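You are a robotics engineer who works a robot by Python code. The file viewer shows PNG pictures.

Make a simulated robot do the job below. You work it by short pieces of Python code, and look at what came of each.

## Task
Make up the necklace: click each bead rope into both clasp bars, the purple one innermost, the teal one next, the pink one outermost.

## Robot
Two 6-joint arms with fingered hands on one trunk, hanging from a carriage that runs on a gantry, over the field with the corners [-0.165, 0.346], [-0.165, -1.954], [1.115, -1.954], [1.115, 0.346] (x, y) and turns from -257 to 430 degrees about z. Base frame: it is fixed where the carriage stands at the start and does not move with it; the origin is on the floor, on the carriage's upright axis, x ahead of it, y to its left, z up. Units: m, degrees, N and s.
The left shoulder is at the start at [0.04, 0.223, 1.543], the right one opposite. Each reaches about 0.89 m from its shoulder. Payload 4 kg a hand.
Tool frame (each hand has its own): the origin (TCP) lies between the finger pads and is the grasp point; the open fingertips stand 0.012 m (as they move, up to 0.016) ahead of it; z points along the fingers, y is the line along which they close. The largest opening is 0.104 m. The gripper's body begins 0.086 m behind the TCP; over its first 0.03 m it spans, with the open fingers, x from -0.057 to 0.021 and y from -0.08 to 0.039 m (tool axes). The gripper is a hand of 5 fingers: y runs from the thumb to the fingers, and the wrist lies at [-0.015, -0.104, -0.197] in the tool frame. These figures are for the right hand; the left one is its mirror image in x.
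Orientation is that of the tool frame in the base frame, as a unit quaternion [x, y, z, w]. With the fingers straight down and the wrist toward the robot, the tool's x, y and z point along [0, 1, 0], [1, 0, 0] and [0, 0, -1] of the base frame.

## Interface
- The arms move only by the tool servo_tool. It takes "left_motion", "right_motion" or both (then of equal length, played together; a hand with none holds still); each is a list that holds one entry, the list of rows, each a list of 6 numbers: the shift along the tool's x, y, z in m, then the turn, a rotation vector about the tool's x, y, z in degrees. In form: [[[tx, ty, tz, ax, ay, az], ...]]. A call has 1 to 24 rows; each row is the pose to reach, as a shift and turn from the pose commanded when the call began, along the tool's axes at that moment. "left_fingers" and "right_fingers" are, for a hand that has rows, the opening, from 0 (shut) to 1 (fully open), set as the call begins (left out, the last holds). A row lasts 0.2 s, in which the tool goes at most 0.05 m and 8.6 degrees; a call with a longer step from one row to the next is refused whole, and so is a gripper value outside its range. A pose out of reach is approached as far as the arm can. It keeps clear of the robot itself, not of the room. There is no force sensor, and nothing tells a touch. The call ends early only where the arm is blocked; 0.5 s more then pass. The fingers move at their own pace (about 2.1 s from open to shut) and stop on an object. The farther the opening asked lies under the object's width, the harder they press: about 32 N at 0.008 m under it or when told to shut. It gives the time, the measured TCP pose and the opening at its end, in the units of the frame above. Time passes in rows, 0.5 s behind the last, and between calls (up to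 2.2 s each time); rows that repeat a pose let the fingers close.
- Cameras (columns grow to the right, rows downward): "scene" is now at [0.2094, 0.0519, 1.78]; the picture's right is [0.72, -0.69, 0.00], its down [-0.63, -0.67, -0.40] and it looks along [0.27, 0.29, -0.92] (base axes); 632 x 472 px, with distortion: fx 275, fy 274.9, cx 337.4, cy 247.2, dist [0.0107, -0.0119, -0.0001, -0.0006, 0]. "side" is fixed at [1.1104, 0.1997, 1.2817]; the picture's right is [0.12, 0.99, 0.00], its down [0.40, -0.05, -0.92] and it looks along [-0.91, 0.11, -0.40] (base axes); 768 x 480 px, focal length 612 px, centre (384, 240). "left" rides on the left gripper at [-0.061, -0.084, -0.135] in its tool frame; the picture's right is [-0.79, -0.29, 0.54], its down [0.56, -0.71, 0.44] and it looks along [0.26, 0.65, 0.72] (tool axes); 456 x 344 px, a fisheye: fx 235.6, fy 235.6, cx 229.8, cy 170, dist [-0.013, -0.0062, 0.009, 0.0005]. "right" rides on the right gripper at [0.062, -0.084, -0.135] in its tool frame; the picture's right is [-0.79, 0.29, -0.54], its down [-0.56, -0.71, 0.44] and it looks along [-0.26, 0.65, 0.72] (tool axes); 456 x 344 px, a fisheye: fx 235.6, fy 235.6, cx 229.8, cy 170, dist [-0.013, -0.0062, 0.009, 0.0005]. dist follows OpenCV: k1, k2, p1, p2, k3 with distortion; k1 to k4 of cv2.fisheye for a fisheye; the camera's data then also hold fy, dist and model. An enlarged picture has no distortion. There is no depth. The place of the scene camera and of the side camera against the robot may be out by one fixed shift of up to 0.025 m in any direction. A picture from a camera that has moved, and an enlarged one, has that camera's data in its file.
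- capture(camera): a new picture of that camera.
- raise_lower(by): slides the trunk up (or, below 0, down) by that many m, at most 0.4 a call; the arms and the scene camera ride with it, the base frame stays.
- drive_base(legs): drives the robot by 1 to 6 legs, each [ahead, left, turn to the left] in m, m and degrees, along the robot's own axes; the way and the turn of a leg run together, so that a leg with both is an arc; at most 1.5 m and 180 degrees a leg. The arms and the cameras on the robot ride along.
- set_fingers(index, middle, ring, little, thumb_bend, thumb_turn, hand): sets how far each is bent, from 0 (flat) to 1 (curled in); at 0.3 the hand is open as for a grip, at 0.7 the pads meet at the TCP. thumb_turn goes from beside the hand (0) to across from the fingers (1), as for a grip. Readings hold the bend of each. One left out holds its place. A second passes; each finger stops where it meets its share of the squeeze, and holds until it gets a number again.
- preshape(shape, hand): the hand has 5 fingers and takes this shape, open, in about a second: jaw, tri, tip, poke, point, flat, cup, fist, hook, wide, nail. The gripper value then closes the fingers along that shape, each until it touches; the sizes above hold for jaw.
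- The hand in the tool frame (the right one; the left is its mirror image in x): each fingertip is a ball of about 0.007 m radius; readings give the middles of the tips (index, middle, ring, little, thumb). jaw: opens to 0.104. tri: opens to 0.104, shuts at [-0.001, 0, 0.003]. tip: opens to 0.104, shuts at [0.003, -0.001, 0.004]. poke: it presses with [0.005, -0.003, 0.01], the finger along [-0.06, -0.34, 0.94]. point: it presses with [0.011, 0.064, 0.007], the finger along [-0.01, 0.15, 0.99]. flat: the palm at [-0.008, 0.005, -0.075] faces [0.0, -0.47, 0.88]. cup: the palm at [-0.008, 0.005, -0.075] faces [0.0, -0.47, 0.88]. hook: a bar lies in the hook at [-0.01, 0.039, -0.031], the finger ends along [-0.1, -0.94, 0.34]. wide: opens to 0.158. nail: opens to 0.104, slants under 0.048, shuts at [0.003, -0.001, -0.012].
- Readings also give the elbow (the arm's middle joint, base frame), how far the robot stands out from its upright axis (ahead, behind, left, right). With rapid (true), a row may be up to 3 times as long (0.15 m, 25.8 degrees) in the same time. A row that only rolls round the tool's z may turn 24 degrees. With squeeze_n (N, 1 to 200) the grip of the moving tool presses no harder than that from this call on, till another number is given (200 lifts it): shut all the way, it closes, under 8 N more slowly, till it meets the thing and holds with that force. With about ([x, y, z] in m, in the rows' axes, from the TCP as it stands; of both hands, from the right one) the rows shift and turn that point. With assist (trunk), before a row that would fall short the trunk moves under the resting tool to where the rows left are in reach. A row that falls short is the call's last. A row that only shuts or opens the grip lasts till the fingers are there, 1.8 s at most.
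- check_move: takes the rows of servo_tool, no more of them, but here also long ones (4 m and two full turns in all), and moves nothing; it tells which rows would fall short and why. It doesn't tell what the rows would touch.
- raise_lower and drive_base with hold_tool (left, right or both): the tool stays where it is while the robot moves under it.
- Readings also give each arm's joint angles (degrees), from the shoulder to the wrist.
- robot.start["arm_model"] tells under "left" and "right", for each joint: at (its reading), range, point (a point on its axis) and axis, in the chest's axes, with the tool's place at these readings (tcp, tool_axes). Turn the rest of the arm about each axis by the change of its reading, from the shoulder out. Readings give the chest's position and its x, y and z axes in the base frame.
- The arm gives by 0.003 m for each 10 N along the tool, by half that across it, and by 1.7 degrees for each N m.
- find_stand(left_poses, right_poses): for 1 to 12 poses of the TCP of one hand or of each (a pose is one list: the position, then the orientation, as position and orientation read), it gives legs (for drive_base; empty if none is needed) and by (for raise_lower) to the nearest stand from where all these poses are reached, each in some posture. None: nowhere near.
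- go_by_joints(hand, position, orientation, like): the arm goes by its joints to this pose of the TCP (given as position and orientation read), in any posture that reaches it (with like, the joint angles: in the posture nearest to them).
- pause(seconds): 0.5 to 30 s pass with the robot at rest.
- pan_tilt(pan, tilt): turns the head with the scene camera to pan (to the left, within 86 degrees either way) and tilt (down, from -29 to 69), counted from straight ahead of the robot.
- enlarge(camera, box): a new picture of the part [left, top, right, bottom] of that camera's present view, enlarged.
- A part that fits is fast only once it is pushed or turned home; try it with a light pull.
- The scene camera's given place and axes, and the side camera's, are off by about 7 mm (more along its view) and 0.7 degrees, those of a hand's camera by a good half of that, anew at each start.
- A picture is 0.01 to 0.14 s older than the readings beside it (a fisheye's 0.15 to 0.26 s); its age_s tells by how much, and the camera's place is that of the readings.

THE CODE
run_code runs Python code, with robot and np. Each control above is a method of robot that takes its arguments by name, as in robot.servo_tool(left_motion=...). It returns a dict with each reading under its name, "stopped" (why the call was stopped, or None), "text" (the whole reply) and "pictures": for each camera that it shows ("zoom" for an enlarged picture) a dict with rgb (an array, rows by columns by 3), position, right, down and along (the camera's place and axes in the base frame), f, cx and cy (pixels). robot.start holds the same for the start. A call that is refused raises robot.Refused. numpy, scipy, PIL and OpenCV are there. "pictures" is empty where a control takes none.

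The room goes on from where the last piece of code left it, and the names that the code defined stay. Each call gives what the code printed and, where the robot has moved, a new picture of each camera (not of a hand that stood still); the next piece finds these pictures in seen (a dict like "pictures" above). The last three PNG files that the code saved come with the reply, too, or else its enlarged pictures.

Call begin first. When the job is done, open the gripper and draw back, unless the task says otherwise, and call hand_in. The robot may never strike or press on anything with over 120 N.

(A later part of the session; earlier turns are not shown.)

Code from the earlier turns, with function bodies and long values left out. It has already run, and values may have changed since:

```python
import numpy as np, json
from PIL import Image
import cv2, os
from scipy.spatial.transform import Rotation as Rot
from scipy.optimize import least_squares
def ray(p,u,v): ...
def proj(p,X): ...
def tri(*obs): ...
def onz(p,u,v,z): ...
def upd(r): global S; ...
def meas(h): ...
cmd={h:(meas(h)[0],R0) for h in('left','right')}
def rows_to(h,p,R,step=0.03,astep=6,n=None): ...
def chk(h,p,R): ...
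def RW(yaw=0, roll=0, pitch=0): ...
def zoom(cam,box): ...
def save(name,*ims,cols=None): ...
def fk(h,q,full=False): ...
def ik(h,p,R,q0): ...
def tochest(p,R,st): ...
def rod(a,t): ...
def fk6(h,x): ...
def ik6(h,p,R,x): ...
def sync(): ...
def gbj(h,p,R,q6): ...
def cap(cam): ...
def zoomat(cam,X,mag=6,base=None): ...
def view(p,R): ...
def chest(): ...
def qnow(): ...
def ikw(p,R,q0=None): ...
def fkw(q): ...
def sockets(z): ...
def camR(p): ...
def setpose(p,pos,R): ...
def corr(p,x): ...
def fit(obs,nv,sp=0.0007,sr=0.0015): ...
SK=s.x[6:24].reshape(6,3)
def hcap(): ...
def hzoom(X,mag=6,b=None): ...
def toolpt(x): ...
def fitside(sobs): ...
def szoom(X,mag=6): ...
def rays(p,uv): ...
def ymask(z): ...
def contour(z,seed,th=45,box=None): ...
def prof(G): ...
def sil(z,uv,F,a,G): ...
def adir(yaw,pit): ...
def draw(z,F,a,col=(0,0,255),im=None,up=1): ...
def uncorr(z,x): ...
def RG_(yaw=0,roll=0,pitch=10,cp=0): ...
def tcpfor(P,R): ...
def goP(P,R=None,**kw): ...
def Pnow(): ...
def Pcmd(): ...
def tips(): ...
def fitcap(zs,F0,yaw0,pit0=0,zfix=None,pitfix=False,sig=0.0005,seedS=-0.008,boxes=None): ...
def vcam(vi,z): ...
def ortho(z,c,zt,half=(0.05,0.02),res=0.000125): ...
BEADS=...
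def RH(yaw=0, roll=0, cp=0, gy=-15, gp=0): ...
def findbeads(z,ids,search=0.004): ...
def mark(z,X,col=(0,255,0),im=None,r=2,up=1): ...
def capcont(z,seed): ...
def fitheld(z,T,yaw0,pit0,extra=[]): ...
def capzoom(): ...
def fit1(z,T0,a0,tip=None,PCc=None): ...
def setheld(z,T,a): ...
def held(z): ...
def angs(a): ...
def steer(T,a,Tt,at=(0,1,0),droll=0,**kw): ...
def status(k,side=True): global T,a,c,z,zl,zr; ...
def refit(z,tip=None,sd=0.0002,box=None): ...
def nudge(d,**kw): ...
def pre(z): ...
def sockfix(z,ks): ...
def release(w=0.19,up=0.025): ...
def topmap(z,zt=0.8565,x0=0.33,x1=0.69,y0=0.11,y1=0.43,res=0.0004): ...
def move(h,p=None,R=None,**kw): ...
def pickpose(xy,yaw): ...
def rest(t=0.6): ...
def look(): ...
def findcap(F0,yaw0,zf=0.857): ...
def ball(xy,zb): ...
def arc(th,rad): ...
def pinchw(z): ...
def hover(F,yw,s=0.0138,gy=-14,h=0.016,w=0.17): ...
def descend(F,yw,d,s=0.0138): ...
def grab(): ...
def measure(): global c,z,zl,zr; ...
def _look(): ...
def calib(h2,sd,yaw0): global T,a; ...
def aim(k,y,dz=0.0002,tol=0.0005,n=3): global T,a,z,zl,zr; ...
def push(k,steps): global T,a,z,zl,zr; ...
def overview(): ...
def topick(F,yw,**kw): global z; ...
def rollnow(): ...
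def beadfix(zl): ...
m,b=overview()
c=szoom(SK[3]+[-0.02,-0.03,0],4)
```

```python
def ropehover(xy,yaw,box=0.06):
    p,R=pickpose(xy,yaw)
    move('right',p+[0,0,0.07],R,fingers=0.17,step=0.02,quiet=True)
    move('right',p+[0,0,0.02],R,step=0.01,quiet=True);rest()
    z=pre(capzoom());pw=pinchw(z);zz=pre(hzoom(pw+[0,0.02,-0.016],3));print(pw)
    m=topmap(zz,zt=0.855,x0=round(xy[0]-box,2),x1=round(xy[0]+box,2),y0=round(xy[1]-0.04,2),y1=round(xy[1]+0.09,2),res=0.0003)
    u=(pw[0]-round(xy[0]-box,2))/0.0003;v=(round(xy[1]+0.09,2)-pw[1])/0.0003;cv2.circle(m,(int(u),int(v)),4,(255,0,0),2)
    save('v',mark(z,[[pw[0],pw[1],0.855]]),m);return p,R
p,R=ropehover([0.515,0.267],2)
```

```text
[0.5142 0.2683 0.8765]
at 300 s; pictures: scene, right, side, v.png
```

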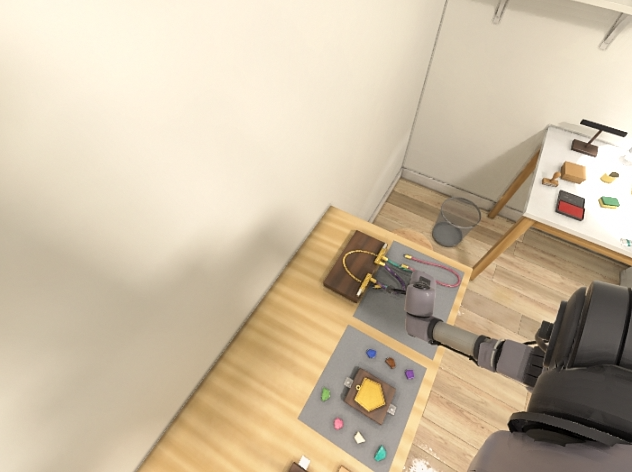

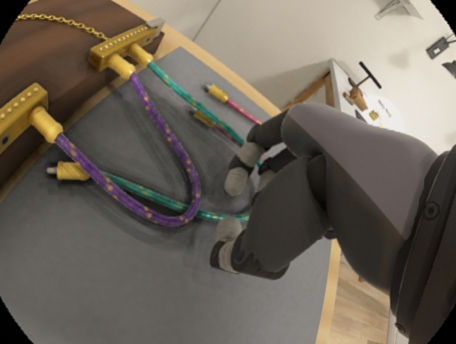

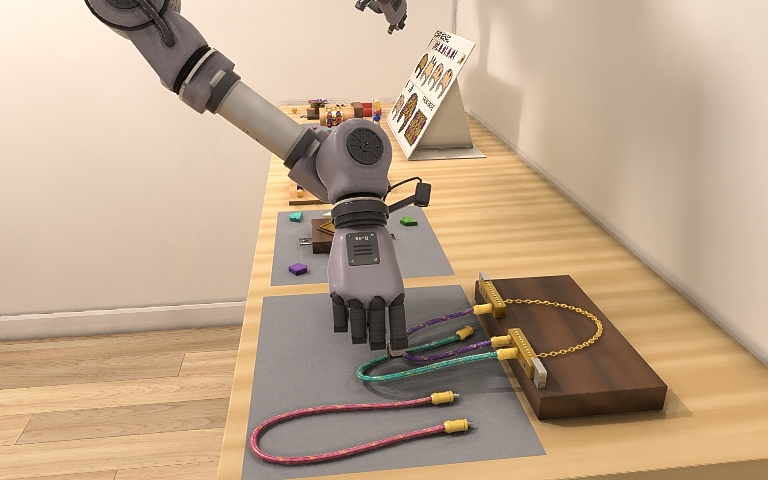

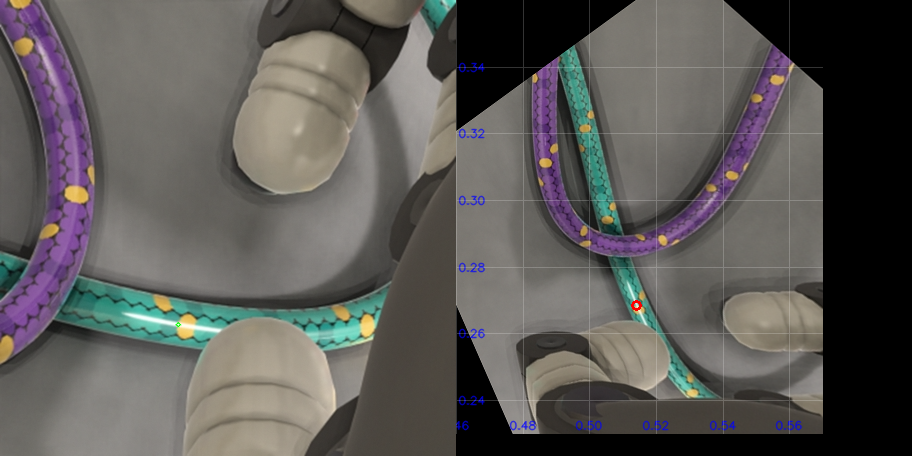

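```python
move('right',p,R,step=0.005)
move('right',fingers=0,hold=4,squeeze_n=5)
move('right',p+[0,0,0.003],step=0.004,quiet=True)
p2,R2=pickpose([0.470,0.257],22)
move('right',p2+[0,0,0.003],R2,step=0.005,astep=3);rest()
zz=pre(hzoom([0.44,0.33,0.857],1.8));save('v',topmap(zz,x0=0.34,x1=0.60,y0=0.22,y1=0.43))
```

```text
right at [0.5177 0.2626 0.8444] err mm [ 0.6 -0.5 -1.1] rot err [ 0.   -0.16  0.11] w 0.0188
right at [0.5179 0.2629 0.8449] err mm [ 0.8 -0.2 -0.6] rot err [ 0.09 -0.24  0.11] w 0.0
right at [0.4737 0.256  0.8498] err mm [0.3 2.  1.3] rot err [ 0.03 -0.16 -0.24] w 0.0
at 307 s; pictures: scene, right, side, v.png
```

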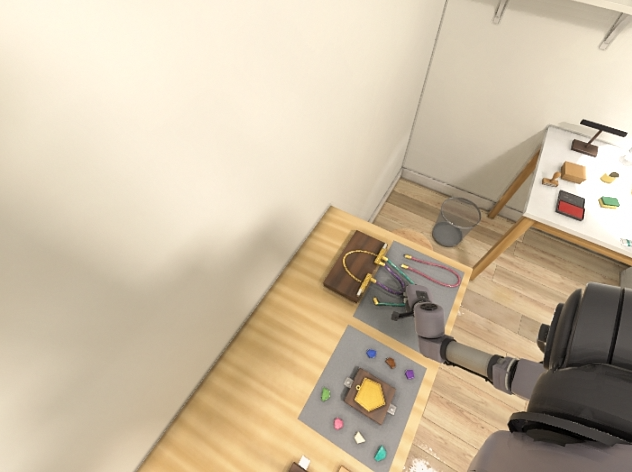

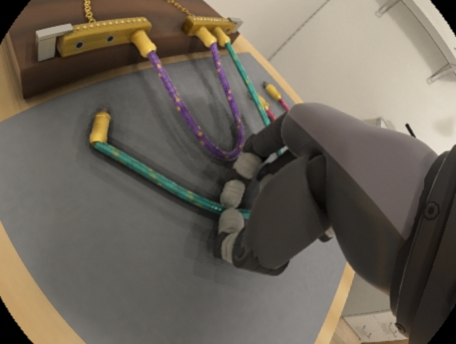

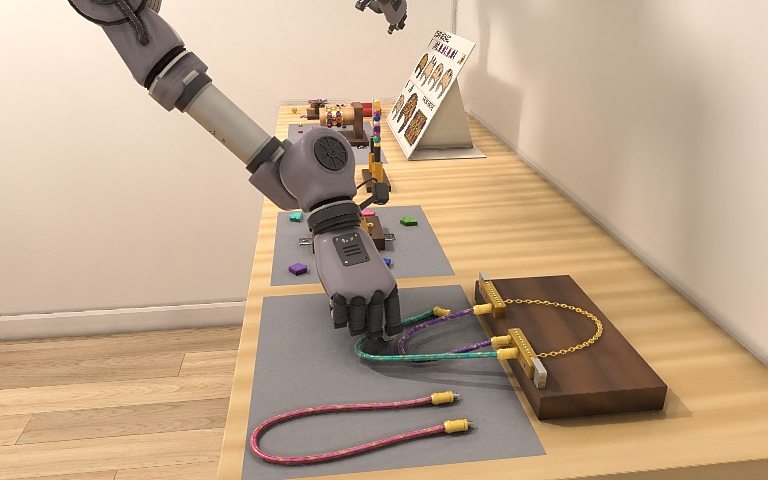

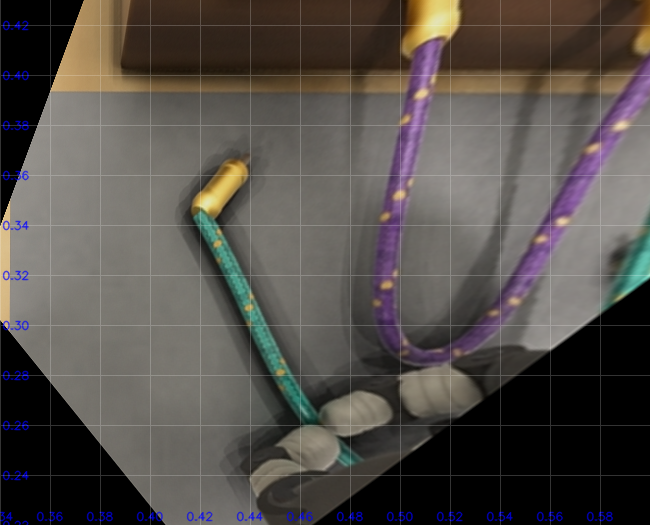

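```python
nudge([0,0,-3],quiet=True)
move('right',fingers=0.08,hold=2,quiet=True);rest()
move('right',fingers=0.17,hold=2,quiet=True);rest()
zz=pre(hzoom([0.44,0.33,0.857],1.8));m0=topmap(zz,x0=0.34,x1=0.60,y0=0.22,y1=0.43)
move('right',cmd['right'][0]+[0,0,0.03],step=0.004);rest(1.5)
zz=pre(hzoom([0.44,0.33,0.857],1.8));save('v',m0,topmap(zz,x0=0.34,x1=0.60,y0=0.22,y1=0.43))
```

```text
right at [0.4744 0.2547 0.8751] err mm [ 1.   0.7 -0.4] rot err [ 0.19 -0.13 -0.24] w 0.0166
at 315 s; pictures: scene, right, side, v.png
```

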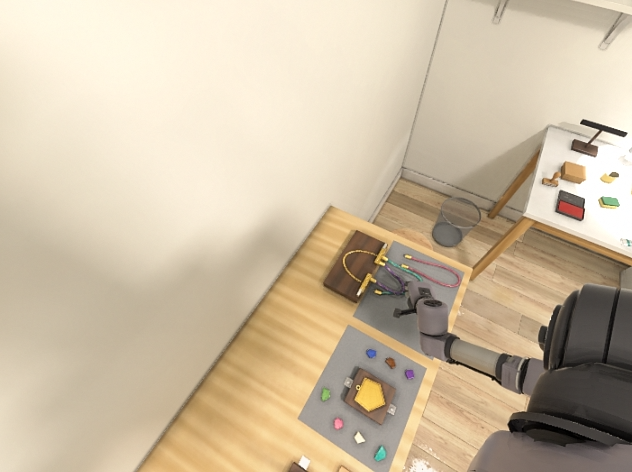

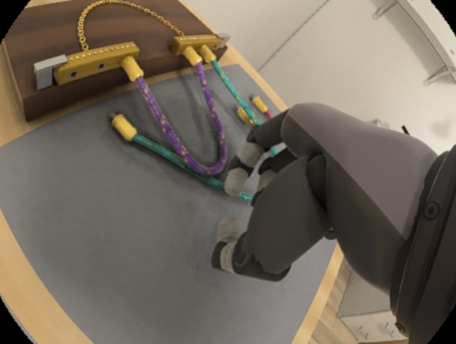

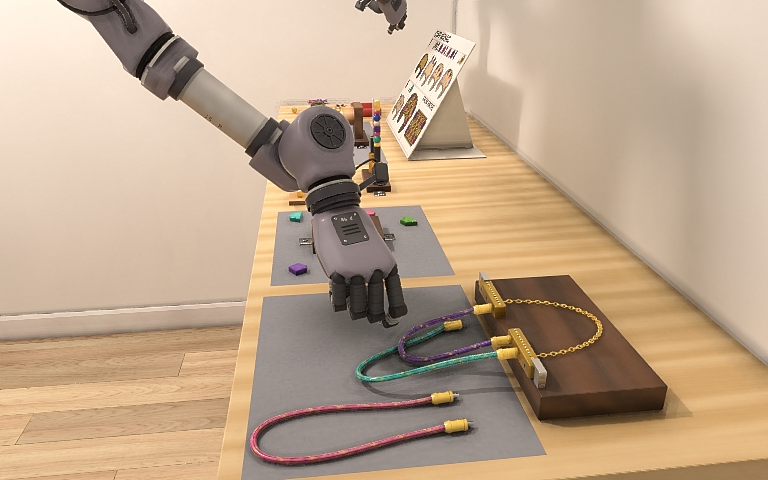

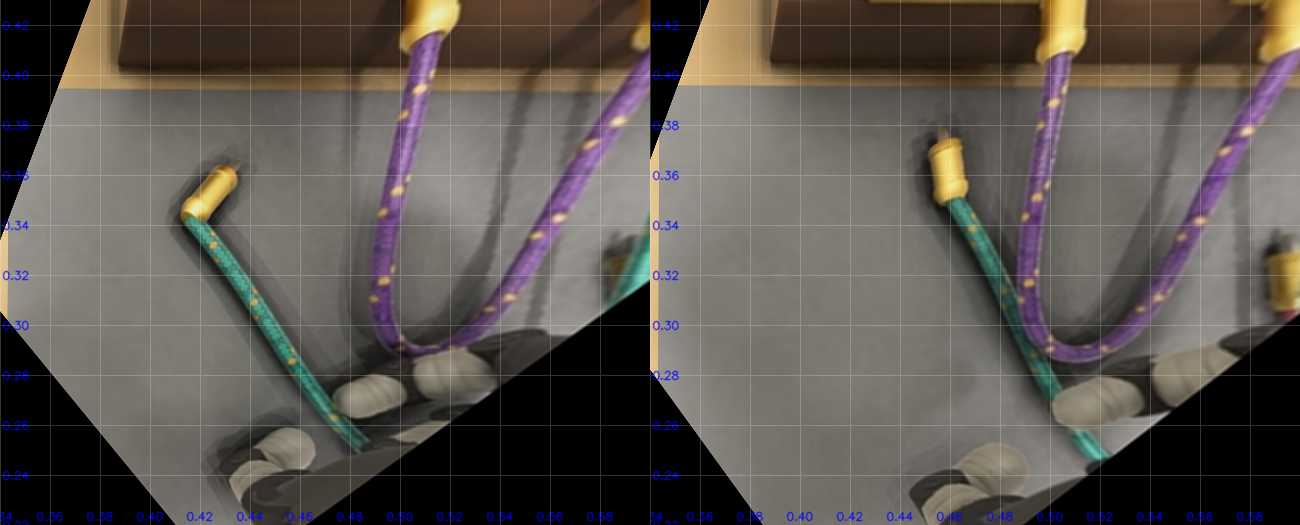

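```python
p,R=ropehover([0.504,0.267],5)
```

```text
[0.5016 0.2682 0.8762]
at 321 s; pictures: scene, right, side, v.png
```

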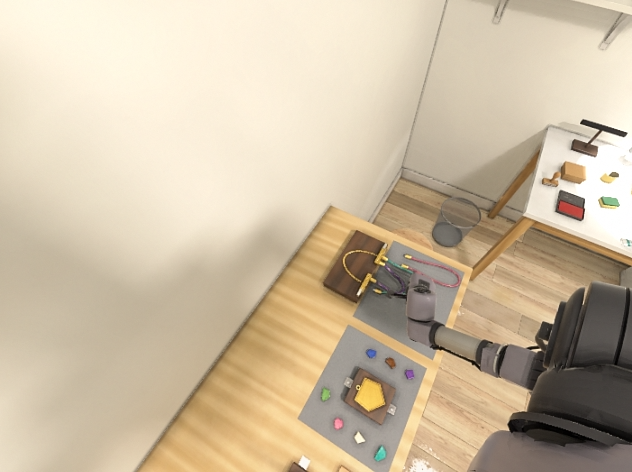

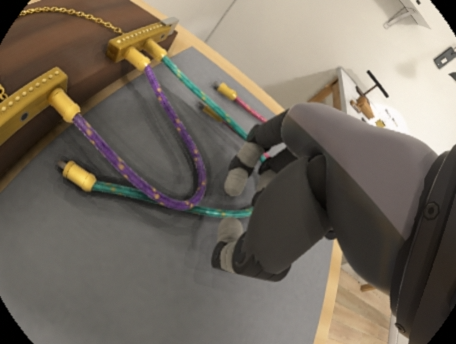

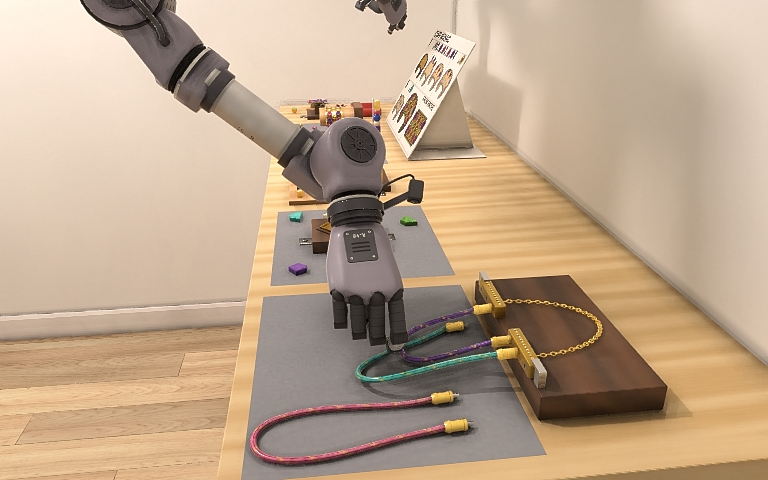

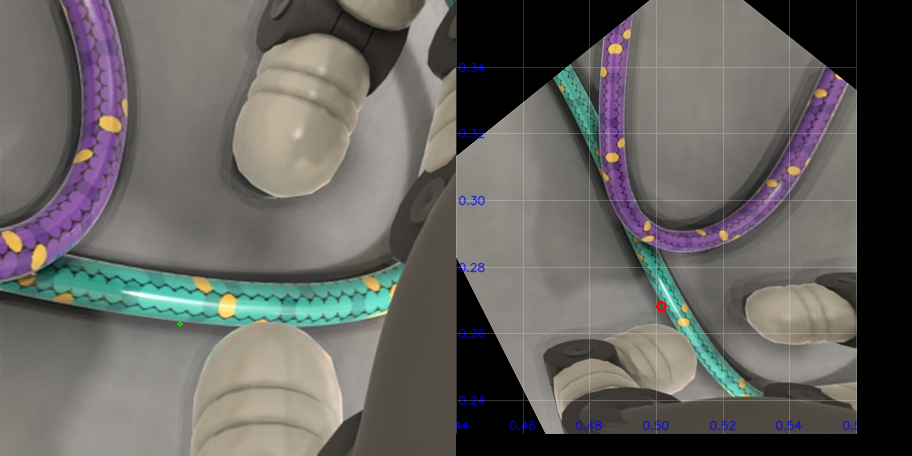

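```python
p=p+[0.0035,0,0]
move('right',p+[0,0,0.02],quiet=True);move('right',p,R,step=0.005)
move('right',fingers=0,hold=4,squeeze_n=5)
move('right',p+[0,0,0.003],step=0.004,quiet=True)
p2,R2=pickpose([0.448,0.262],12)
move('right',p2+[0,0,0.003],R2,step=0.005,astep=3)
move('right',p2+[0,0,0.0008],quiet=True)
move('right',fingers=0.11,hold=2);rest()
def localmap(c=(0.42,0.32),mag=2.2):
    zz=pre(hzoom([c[0],c[1],0.857],mag));m=topmap(zz,x0=0.34,x1=0.54,y0=0.22,y1=0.42,res=0.0003);pw=pinchw(zz)
    cv2.circle(m,(int((pw[0]-0.34)/0.0003),int((0.42-pw[1])/0.0003)),4,(255,0,0),2);print('pinch',pw);return m
save('v',localmap(),capzoom())
```

```text
right at [0.5099 0.2639 0.8464] err mm [0.1 0.7 0.9] rot err [ 0.25 -0.07  0.11] w 0.0166
right at [0.5097 0.2639 0.8465] err mm [-0.1  0.7  1. ] rot err [ 0.25 -0.07  0.11] w 0.0001
right at [0.4501 0.2587 0.8476] err mm [-0.7  0.2 -0.9] rot err [ 0.03 -0.32 -0.39] w 0.0001
right at [0.4508 0.2589 0.8472] err mm [0.  0.4 0.9] rot err [ 0.03 -0.32 -0.39] w 0.0132
pinch [0.4447 0.2643 0.8574]
at 331 s; pictures: scene, right, side, v.png
```

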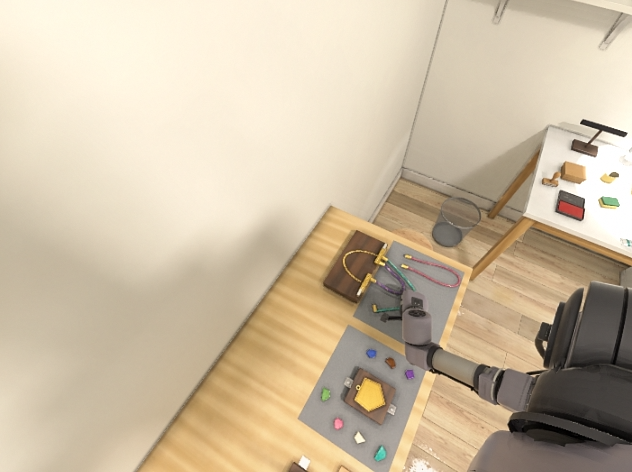

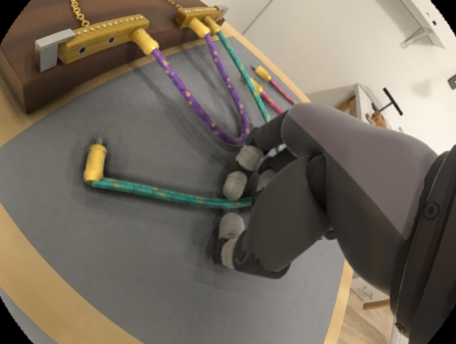

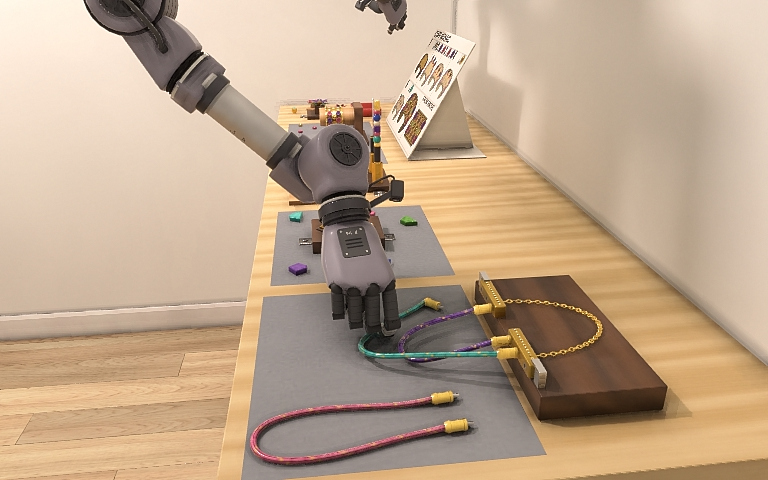

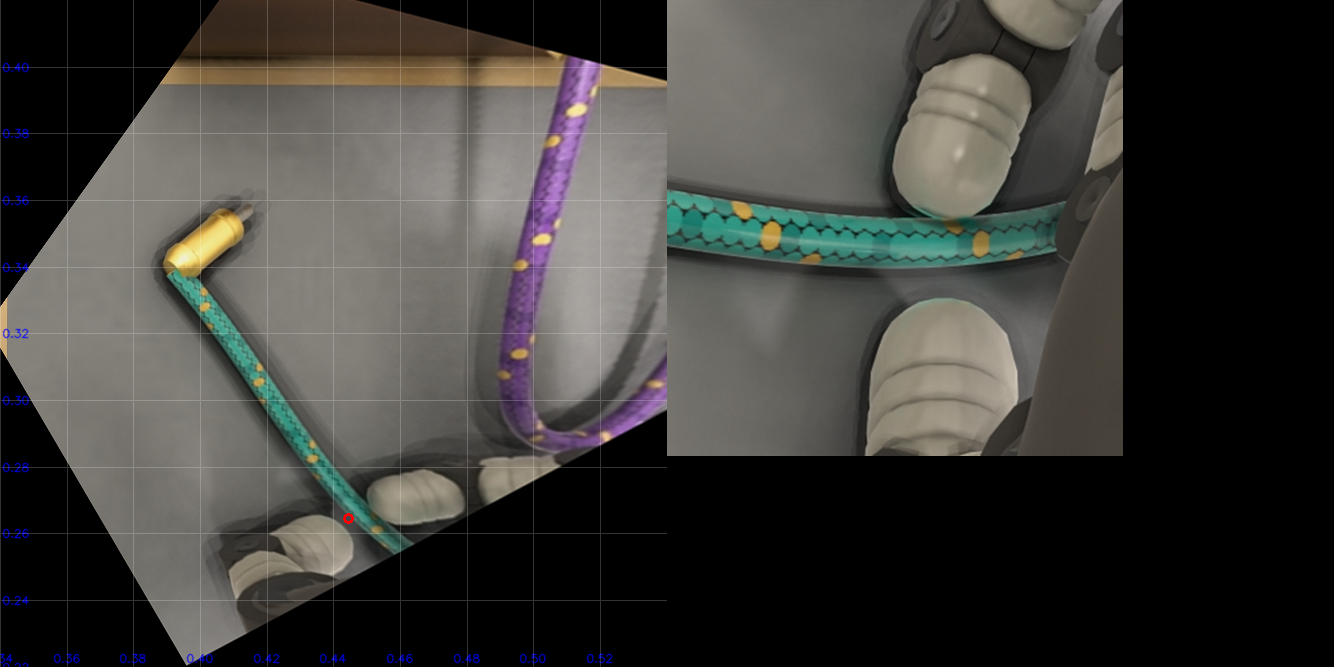

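```python
def slide(xy,yaw,h=0.0008,**kw):
    p2,R2=pickpose(xy,yaw);kw.setdefault('step',0.004);return move('right',p2+[0,0,h],R2,astep=3,**kw)
slide([0.409,0.305],18);rest()
save('v',localmap(),capzoom())
```

```text
right at [0.4127 0.3043 0.8469] err mm [0.6 2.5 0.6] rot err [ 0.28 -0.2  -0.34] w 0.0122
pinch [0.4074 0.3086 0.8582]
at 335 s; pictures: scene, right, side, v.png
```

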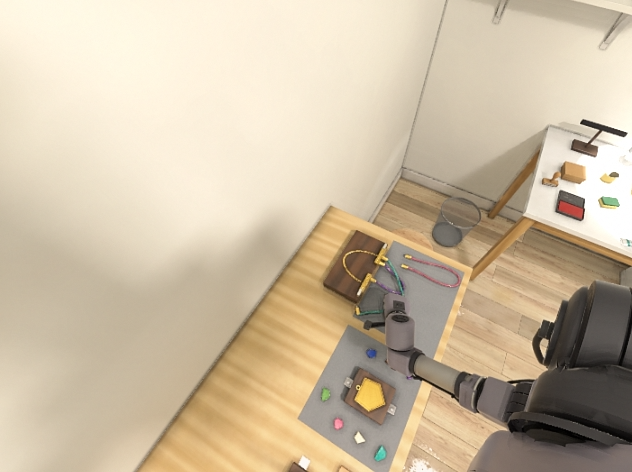

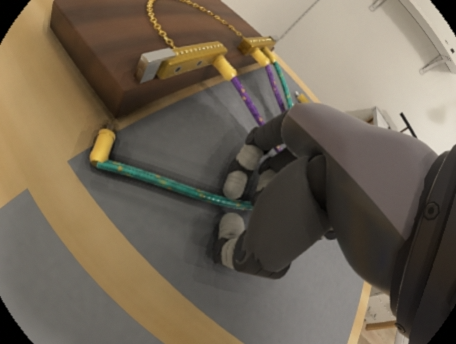

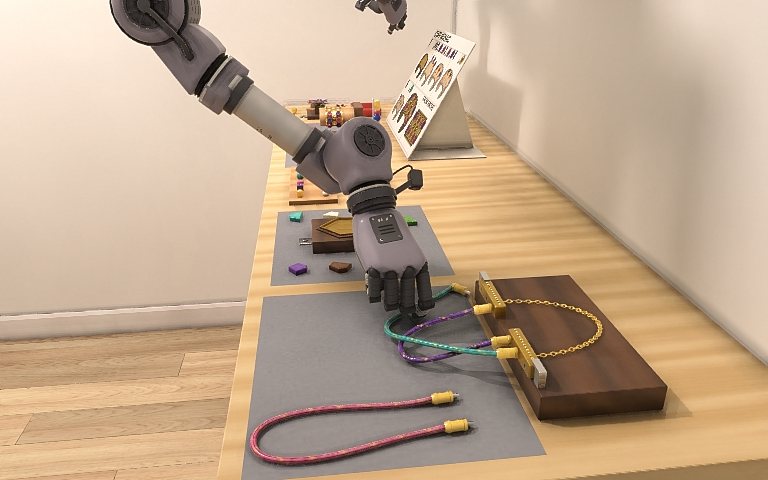

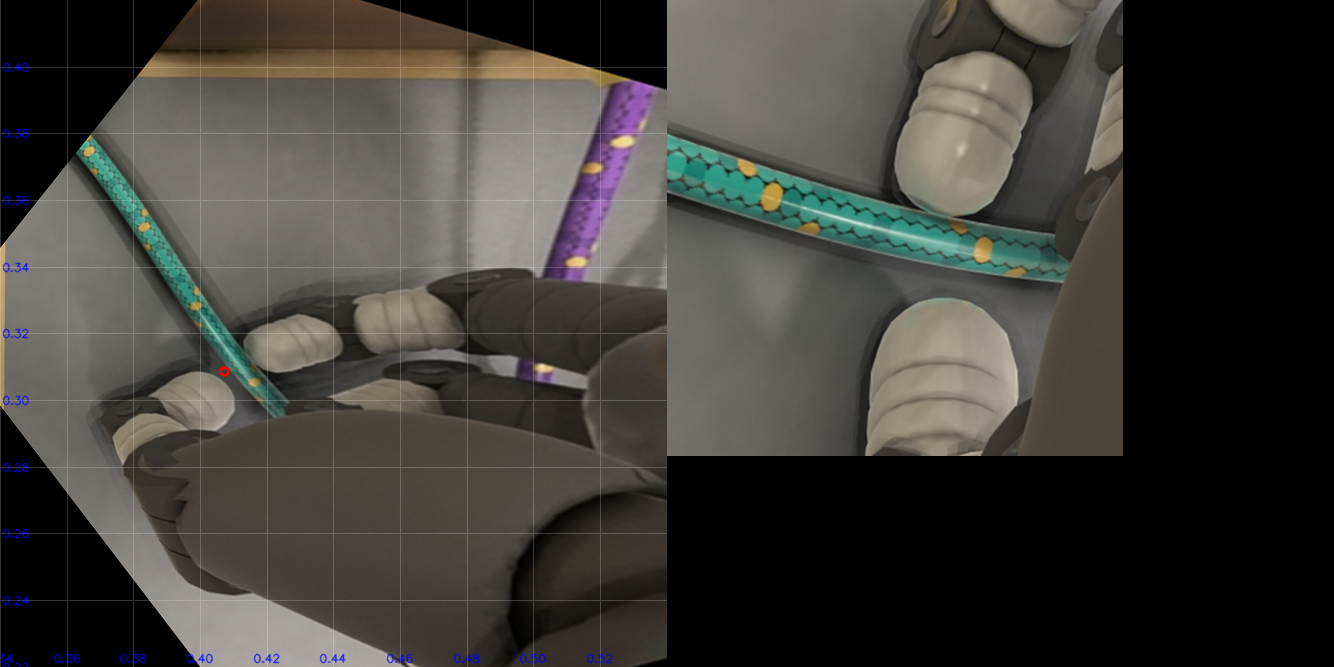

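```python
slide([0.448,0.262],12);rest()
m0=localmap()
slide([0.475,0.260],8,step=0.002);rest()
m1=localmap((0.44,0.32))
save('v',m0,m1)
```

```text
right at [0.4509 0.2593 0.845 ] err mm [ 0.1  0.8 -1.3] rot err [0.32 0.03 0.02] w 0.0121
pinch [0.4463 0.2651 0.8568]
right at [0.477  0.2577 0.846 ] err mm [-0.5  1.4 -0.3] rot err [ 0.57 -0.04 -0.13] w 0.0123
pinch [0.4724 0.2626 0.858 ]
at 343 s; pictures: scene, right, side, v.png
```

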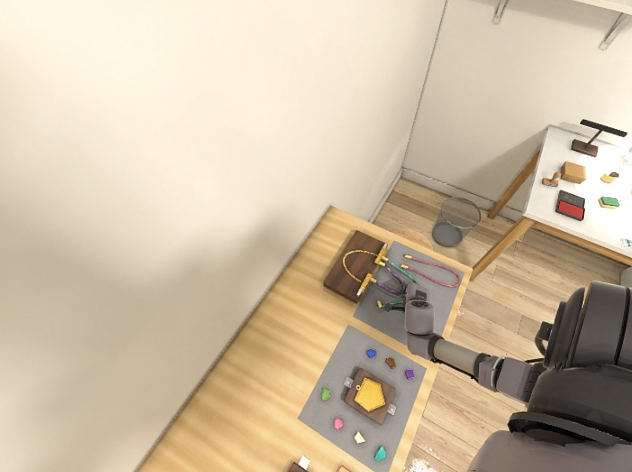

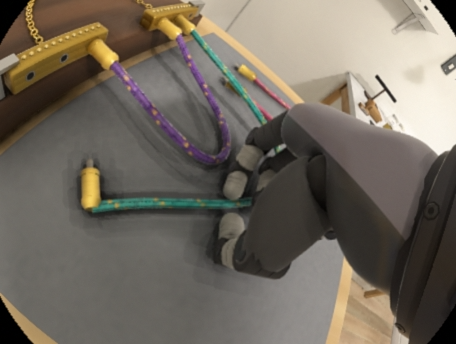

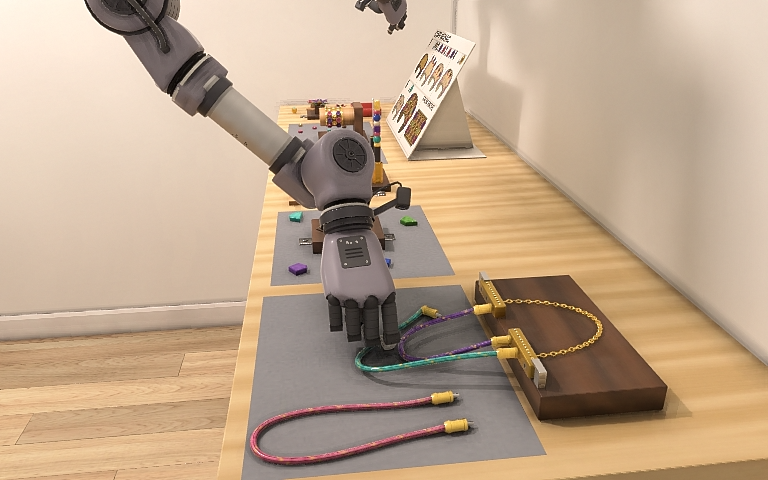

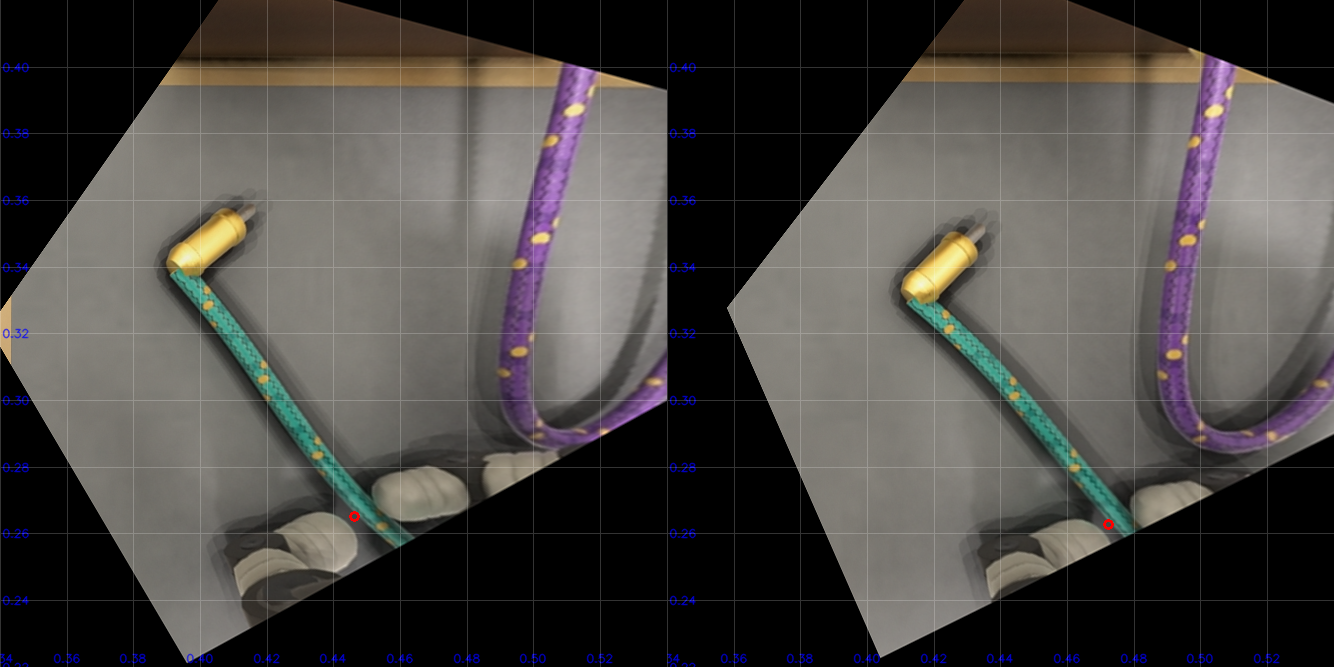

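```python
slide([0.488,0.260],8,step=0.0012);rest()
z0=capzoom()
move('right',fingers=0.15,hold=2,quiet=True)
slide([0.496,0.261],8,step=0.0008);rest()
z1=capzoom();m1=localmap((0.45,0.32))
save('v',np.concatenate([z0['rgb'][:330],z1['rgb'][60:390]]),m1)
```

```text
right at [0.4914 0.2574 0.8454] err mm [ 0.9  1.1 -0.9] rot err [ 0.57 -0.04 -0.13] w 0.0123
right at [0.4996 0.2587 0.8463] err mm [1.1 1.4 0. ] rot err [ 0.57 -0.04 -0.13] w 0.0151
pinch [0.4941 0.262  0.8581]
at 350 s; pictures: scene, right, side, v.png
```

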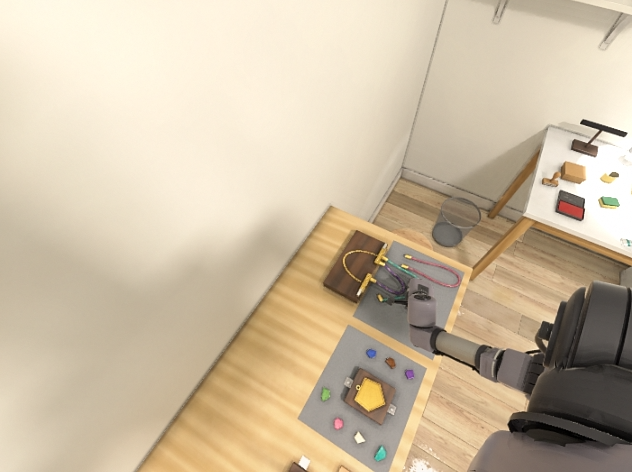

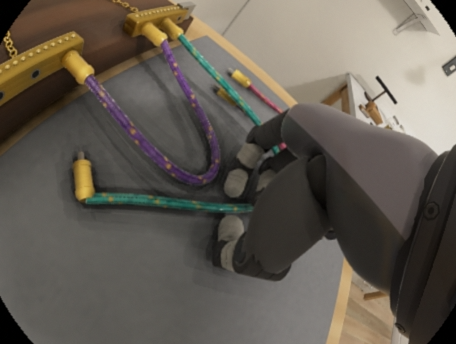

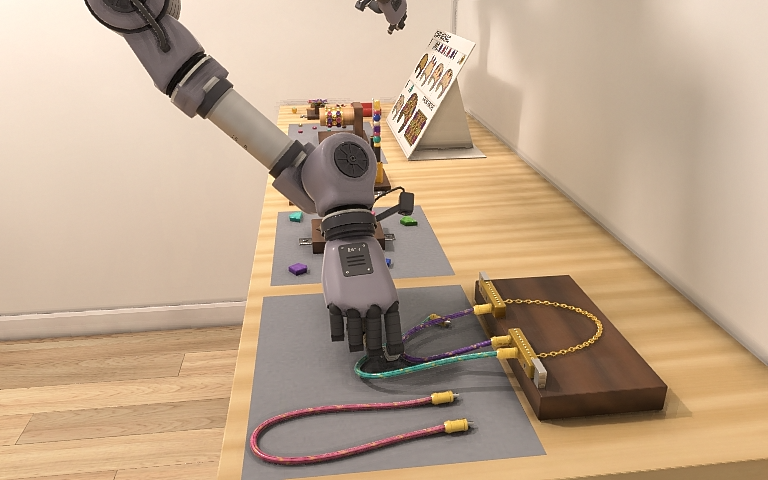

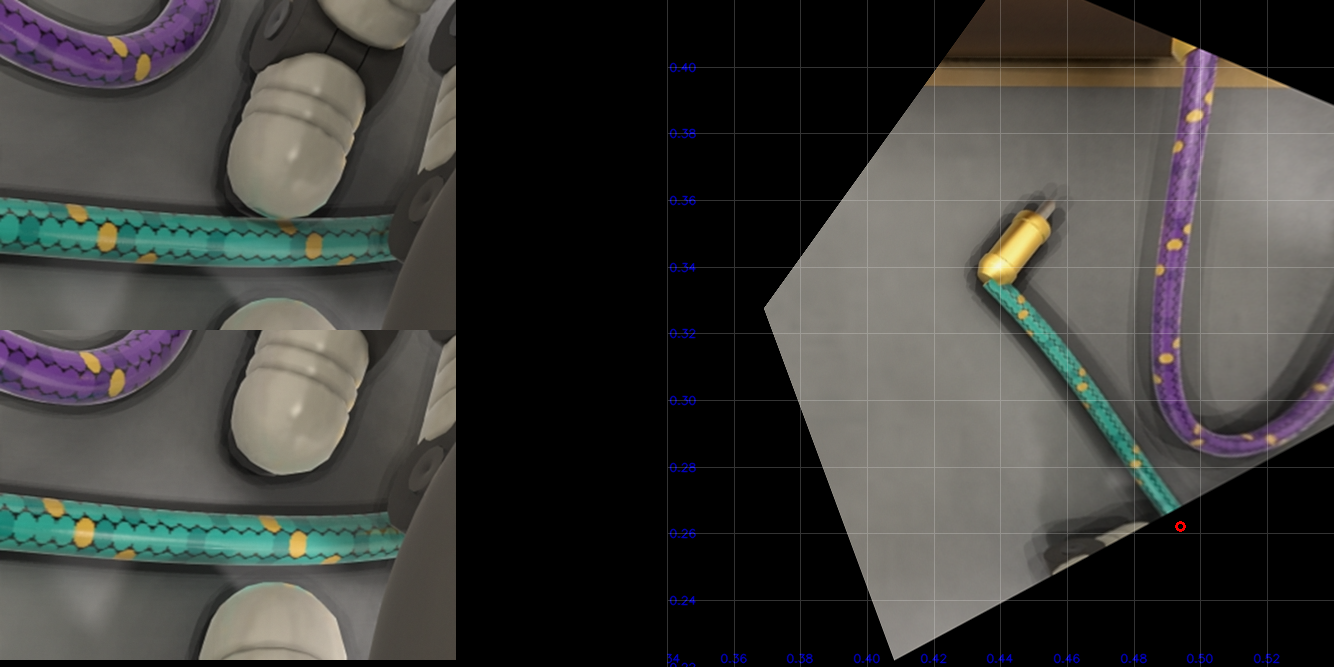

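```python
move('right',fingers=0.20,hold=2,quiet=True)
move('right',cmd['right'][0]+[0,0,0.035],step=0.004)
move('right',[0.455,0.305,0.905],RW(yaw=-10),step=0.012,astep=4);rest()
F,yw,z=findcap([0.450,0.353,0.857],-38)
zz=pre(hzoom([0.465,0.335,0.86],2.5));c=szoom([0.465,0.34,0.865],5)
save('v',draw(z,F,adir(np.radians(yw),0)),zz,c,cols=2)
for yy in(-30,-40,-50): 
    p,R=pickpose([0.4425,0.343],yy);print(ikw(p,R))
```

```text
right at [0.4986 0.2582 0.8811] err mm [ 0.1  0.9 -0.2] rot err [ 0.5  -0.13 -0.13] w 0.0196
right at [0.4547 0.3054 0.9061] err mm [-0.3  0.4  1.1] rot err [0.25 0.06 0.02] w 0.0196
cap [0.4508 0.3539 0.857 ] -38.8 inl 0.94
(array([ -6.6633,   4.9787,  65.2558, -29.1207, -77.1681, 125.676 ]), np.float64(5.957029521813529e-06), np.float64(27.978710915599862))
(array([ -3.6948,   5.2822,  62.8699, -25.0085, -82.181 , 132.377 ]), np.float64(3.077276359232715e-05), np.float64(28.282240029032067))
(array([ -0.786 ,   5.8939,  60.3781, -20.2086, -86.5379, 139.2863]), np.float64(0.00011770747266893838), np.float64(28.462131846940608))
at 356 s; pictures: scene, right, side, v.png
```

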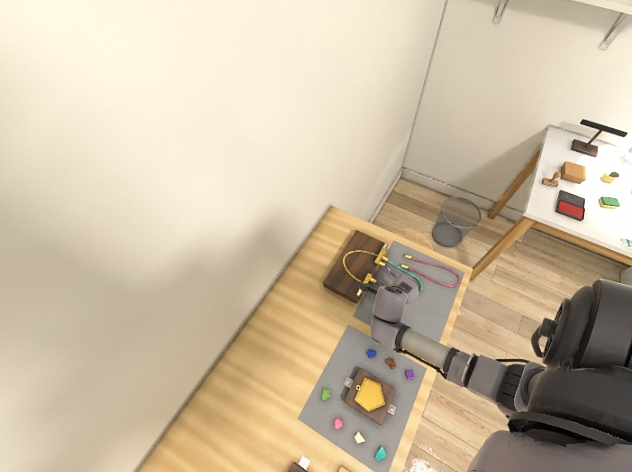

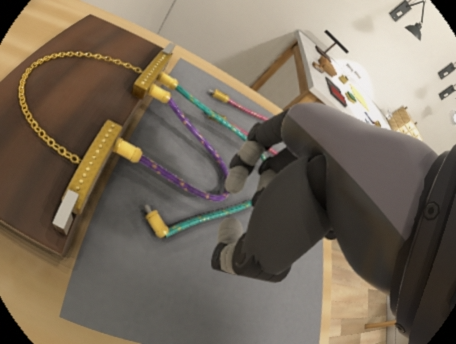

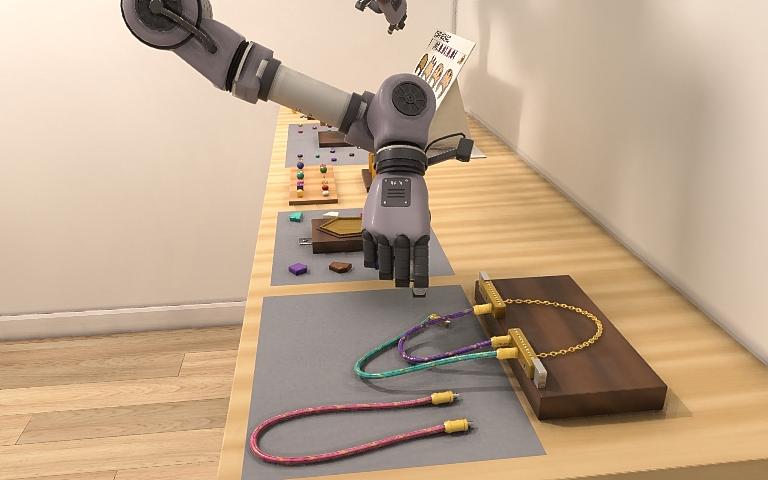

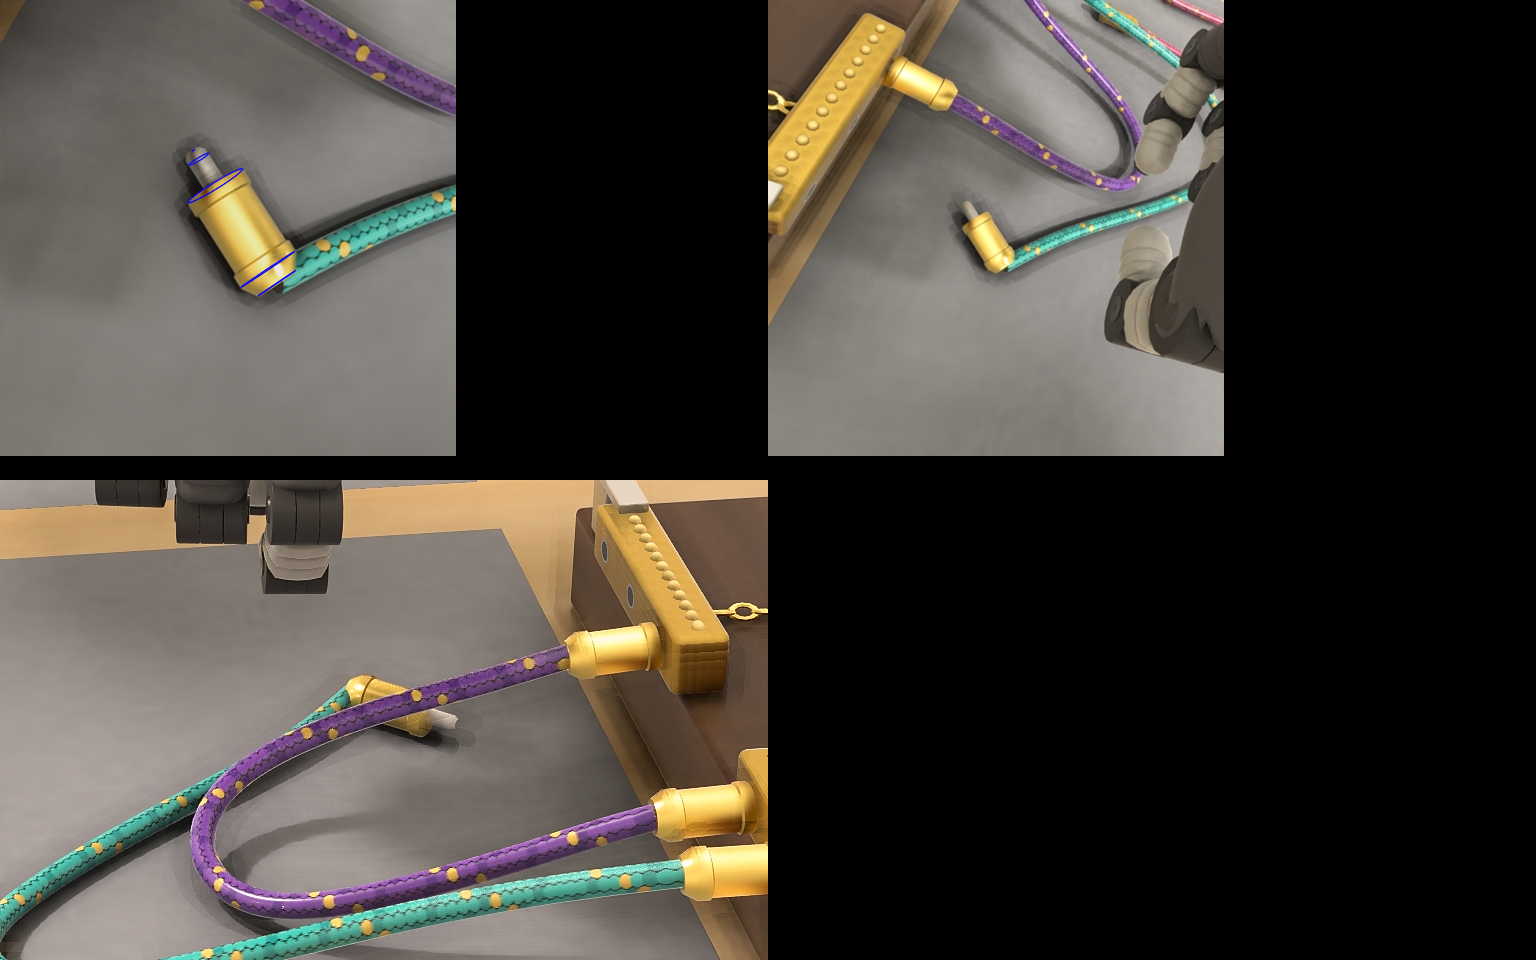

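```python
print(tri((zz,279,158),(c,320,250)))
a=adir(np.radians(yw),0);P=F-0.0135*a
p,R=pickpose(P,-45)
move('right',p+[-0.009,0,0.05],R,fingers=0.16,step=0.012,astep=5)
move('right',p+[-0.009,0,0.014],R,step=0.006)
move('right',p+[0,0,0.014],R,step=0.003);rest()
F,yw,z=findcap(F,yw);a=adir(np.radians(yw),0);d=F-0.0135*a-pinchw(z);print(d*1e3)
save('v',draw(z,F,a),hzoom(P+[0.01,0,0.01],3),szoom([0.465,0.33,0.865],6),cols=2)
```

```text
(array([0.4797, 0.3292, 0.8706]), array([0.0082, 0.0082]))
right at [0.4307 0.3409 0.8966] err mm [-1.3  1.8  1.1] rot err [ 0.34 -0.23 -0.08] w 0.0157
right at [0.4321 0.3407 0.8606] err mm [0.1 1.6 1.1] rot err [ 0.3  -0.12  0.18] w 0.0157
right at [0.4415 0.3406 0.8601] err mm [0.5 1.5 0.6] rot err [ 0.3  -0.12  0.18] w 0.0157
cap [0.4518 0.3547 0.857 ] -39.1 inl 0.71
[  0.4596  -1.9377 -12.983 ]
at 361 s; pictures: scene, right, side, v.png
```

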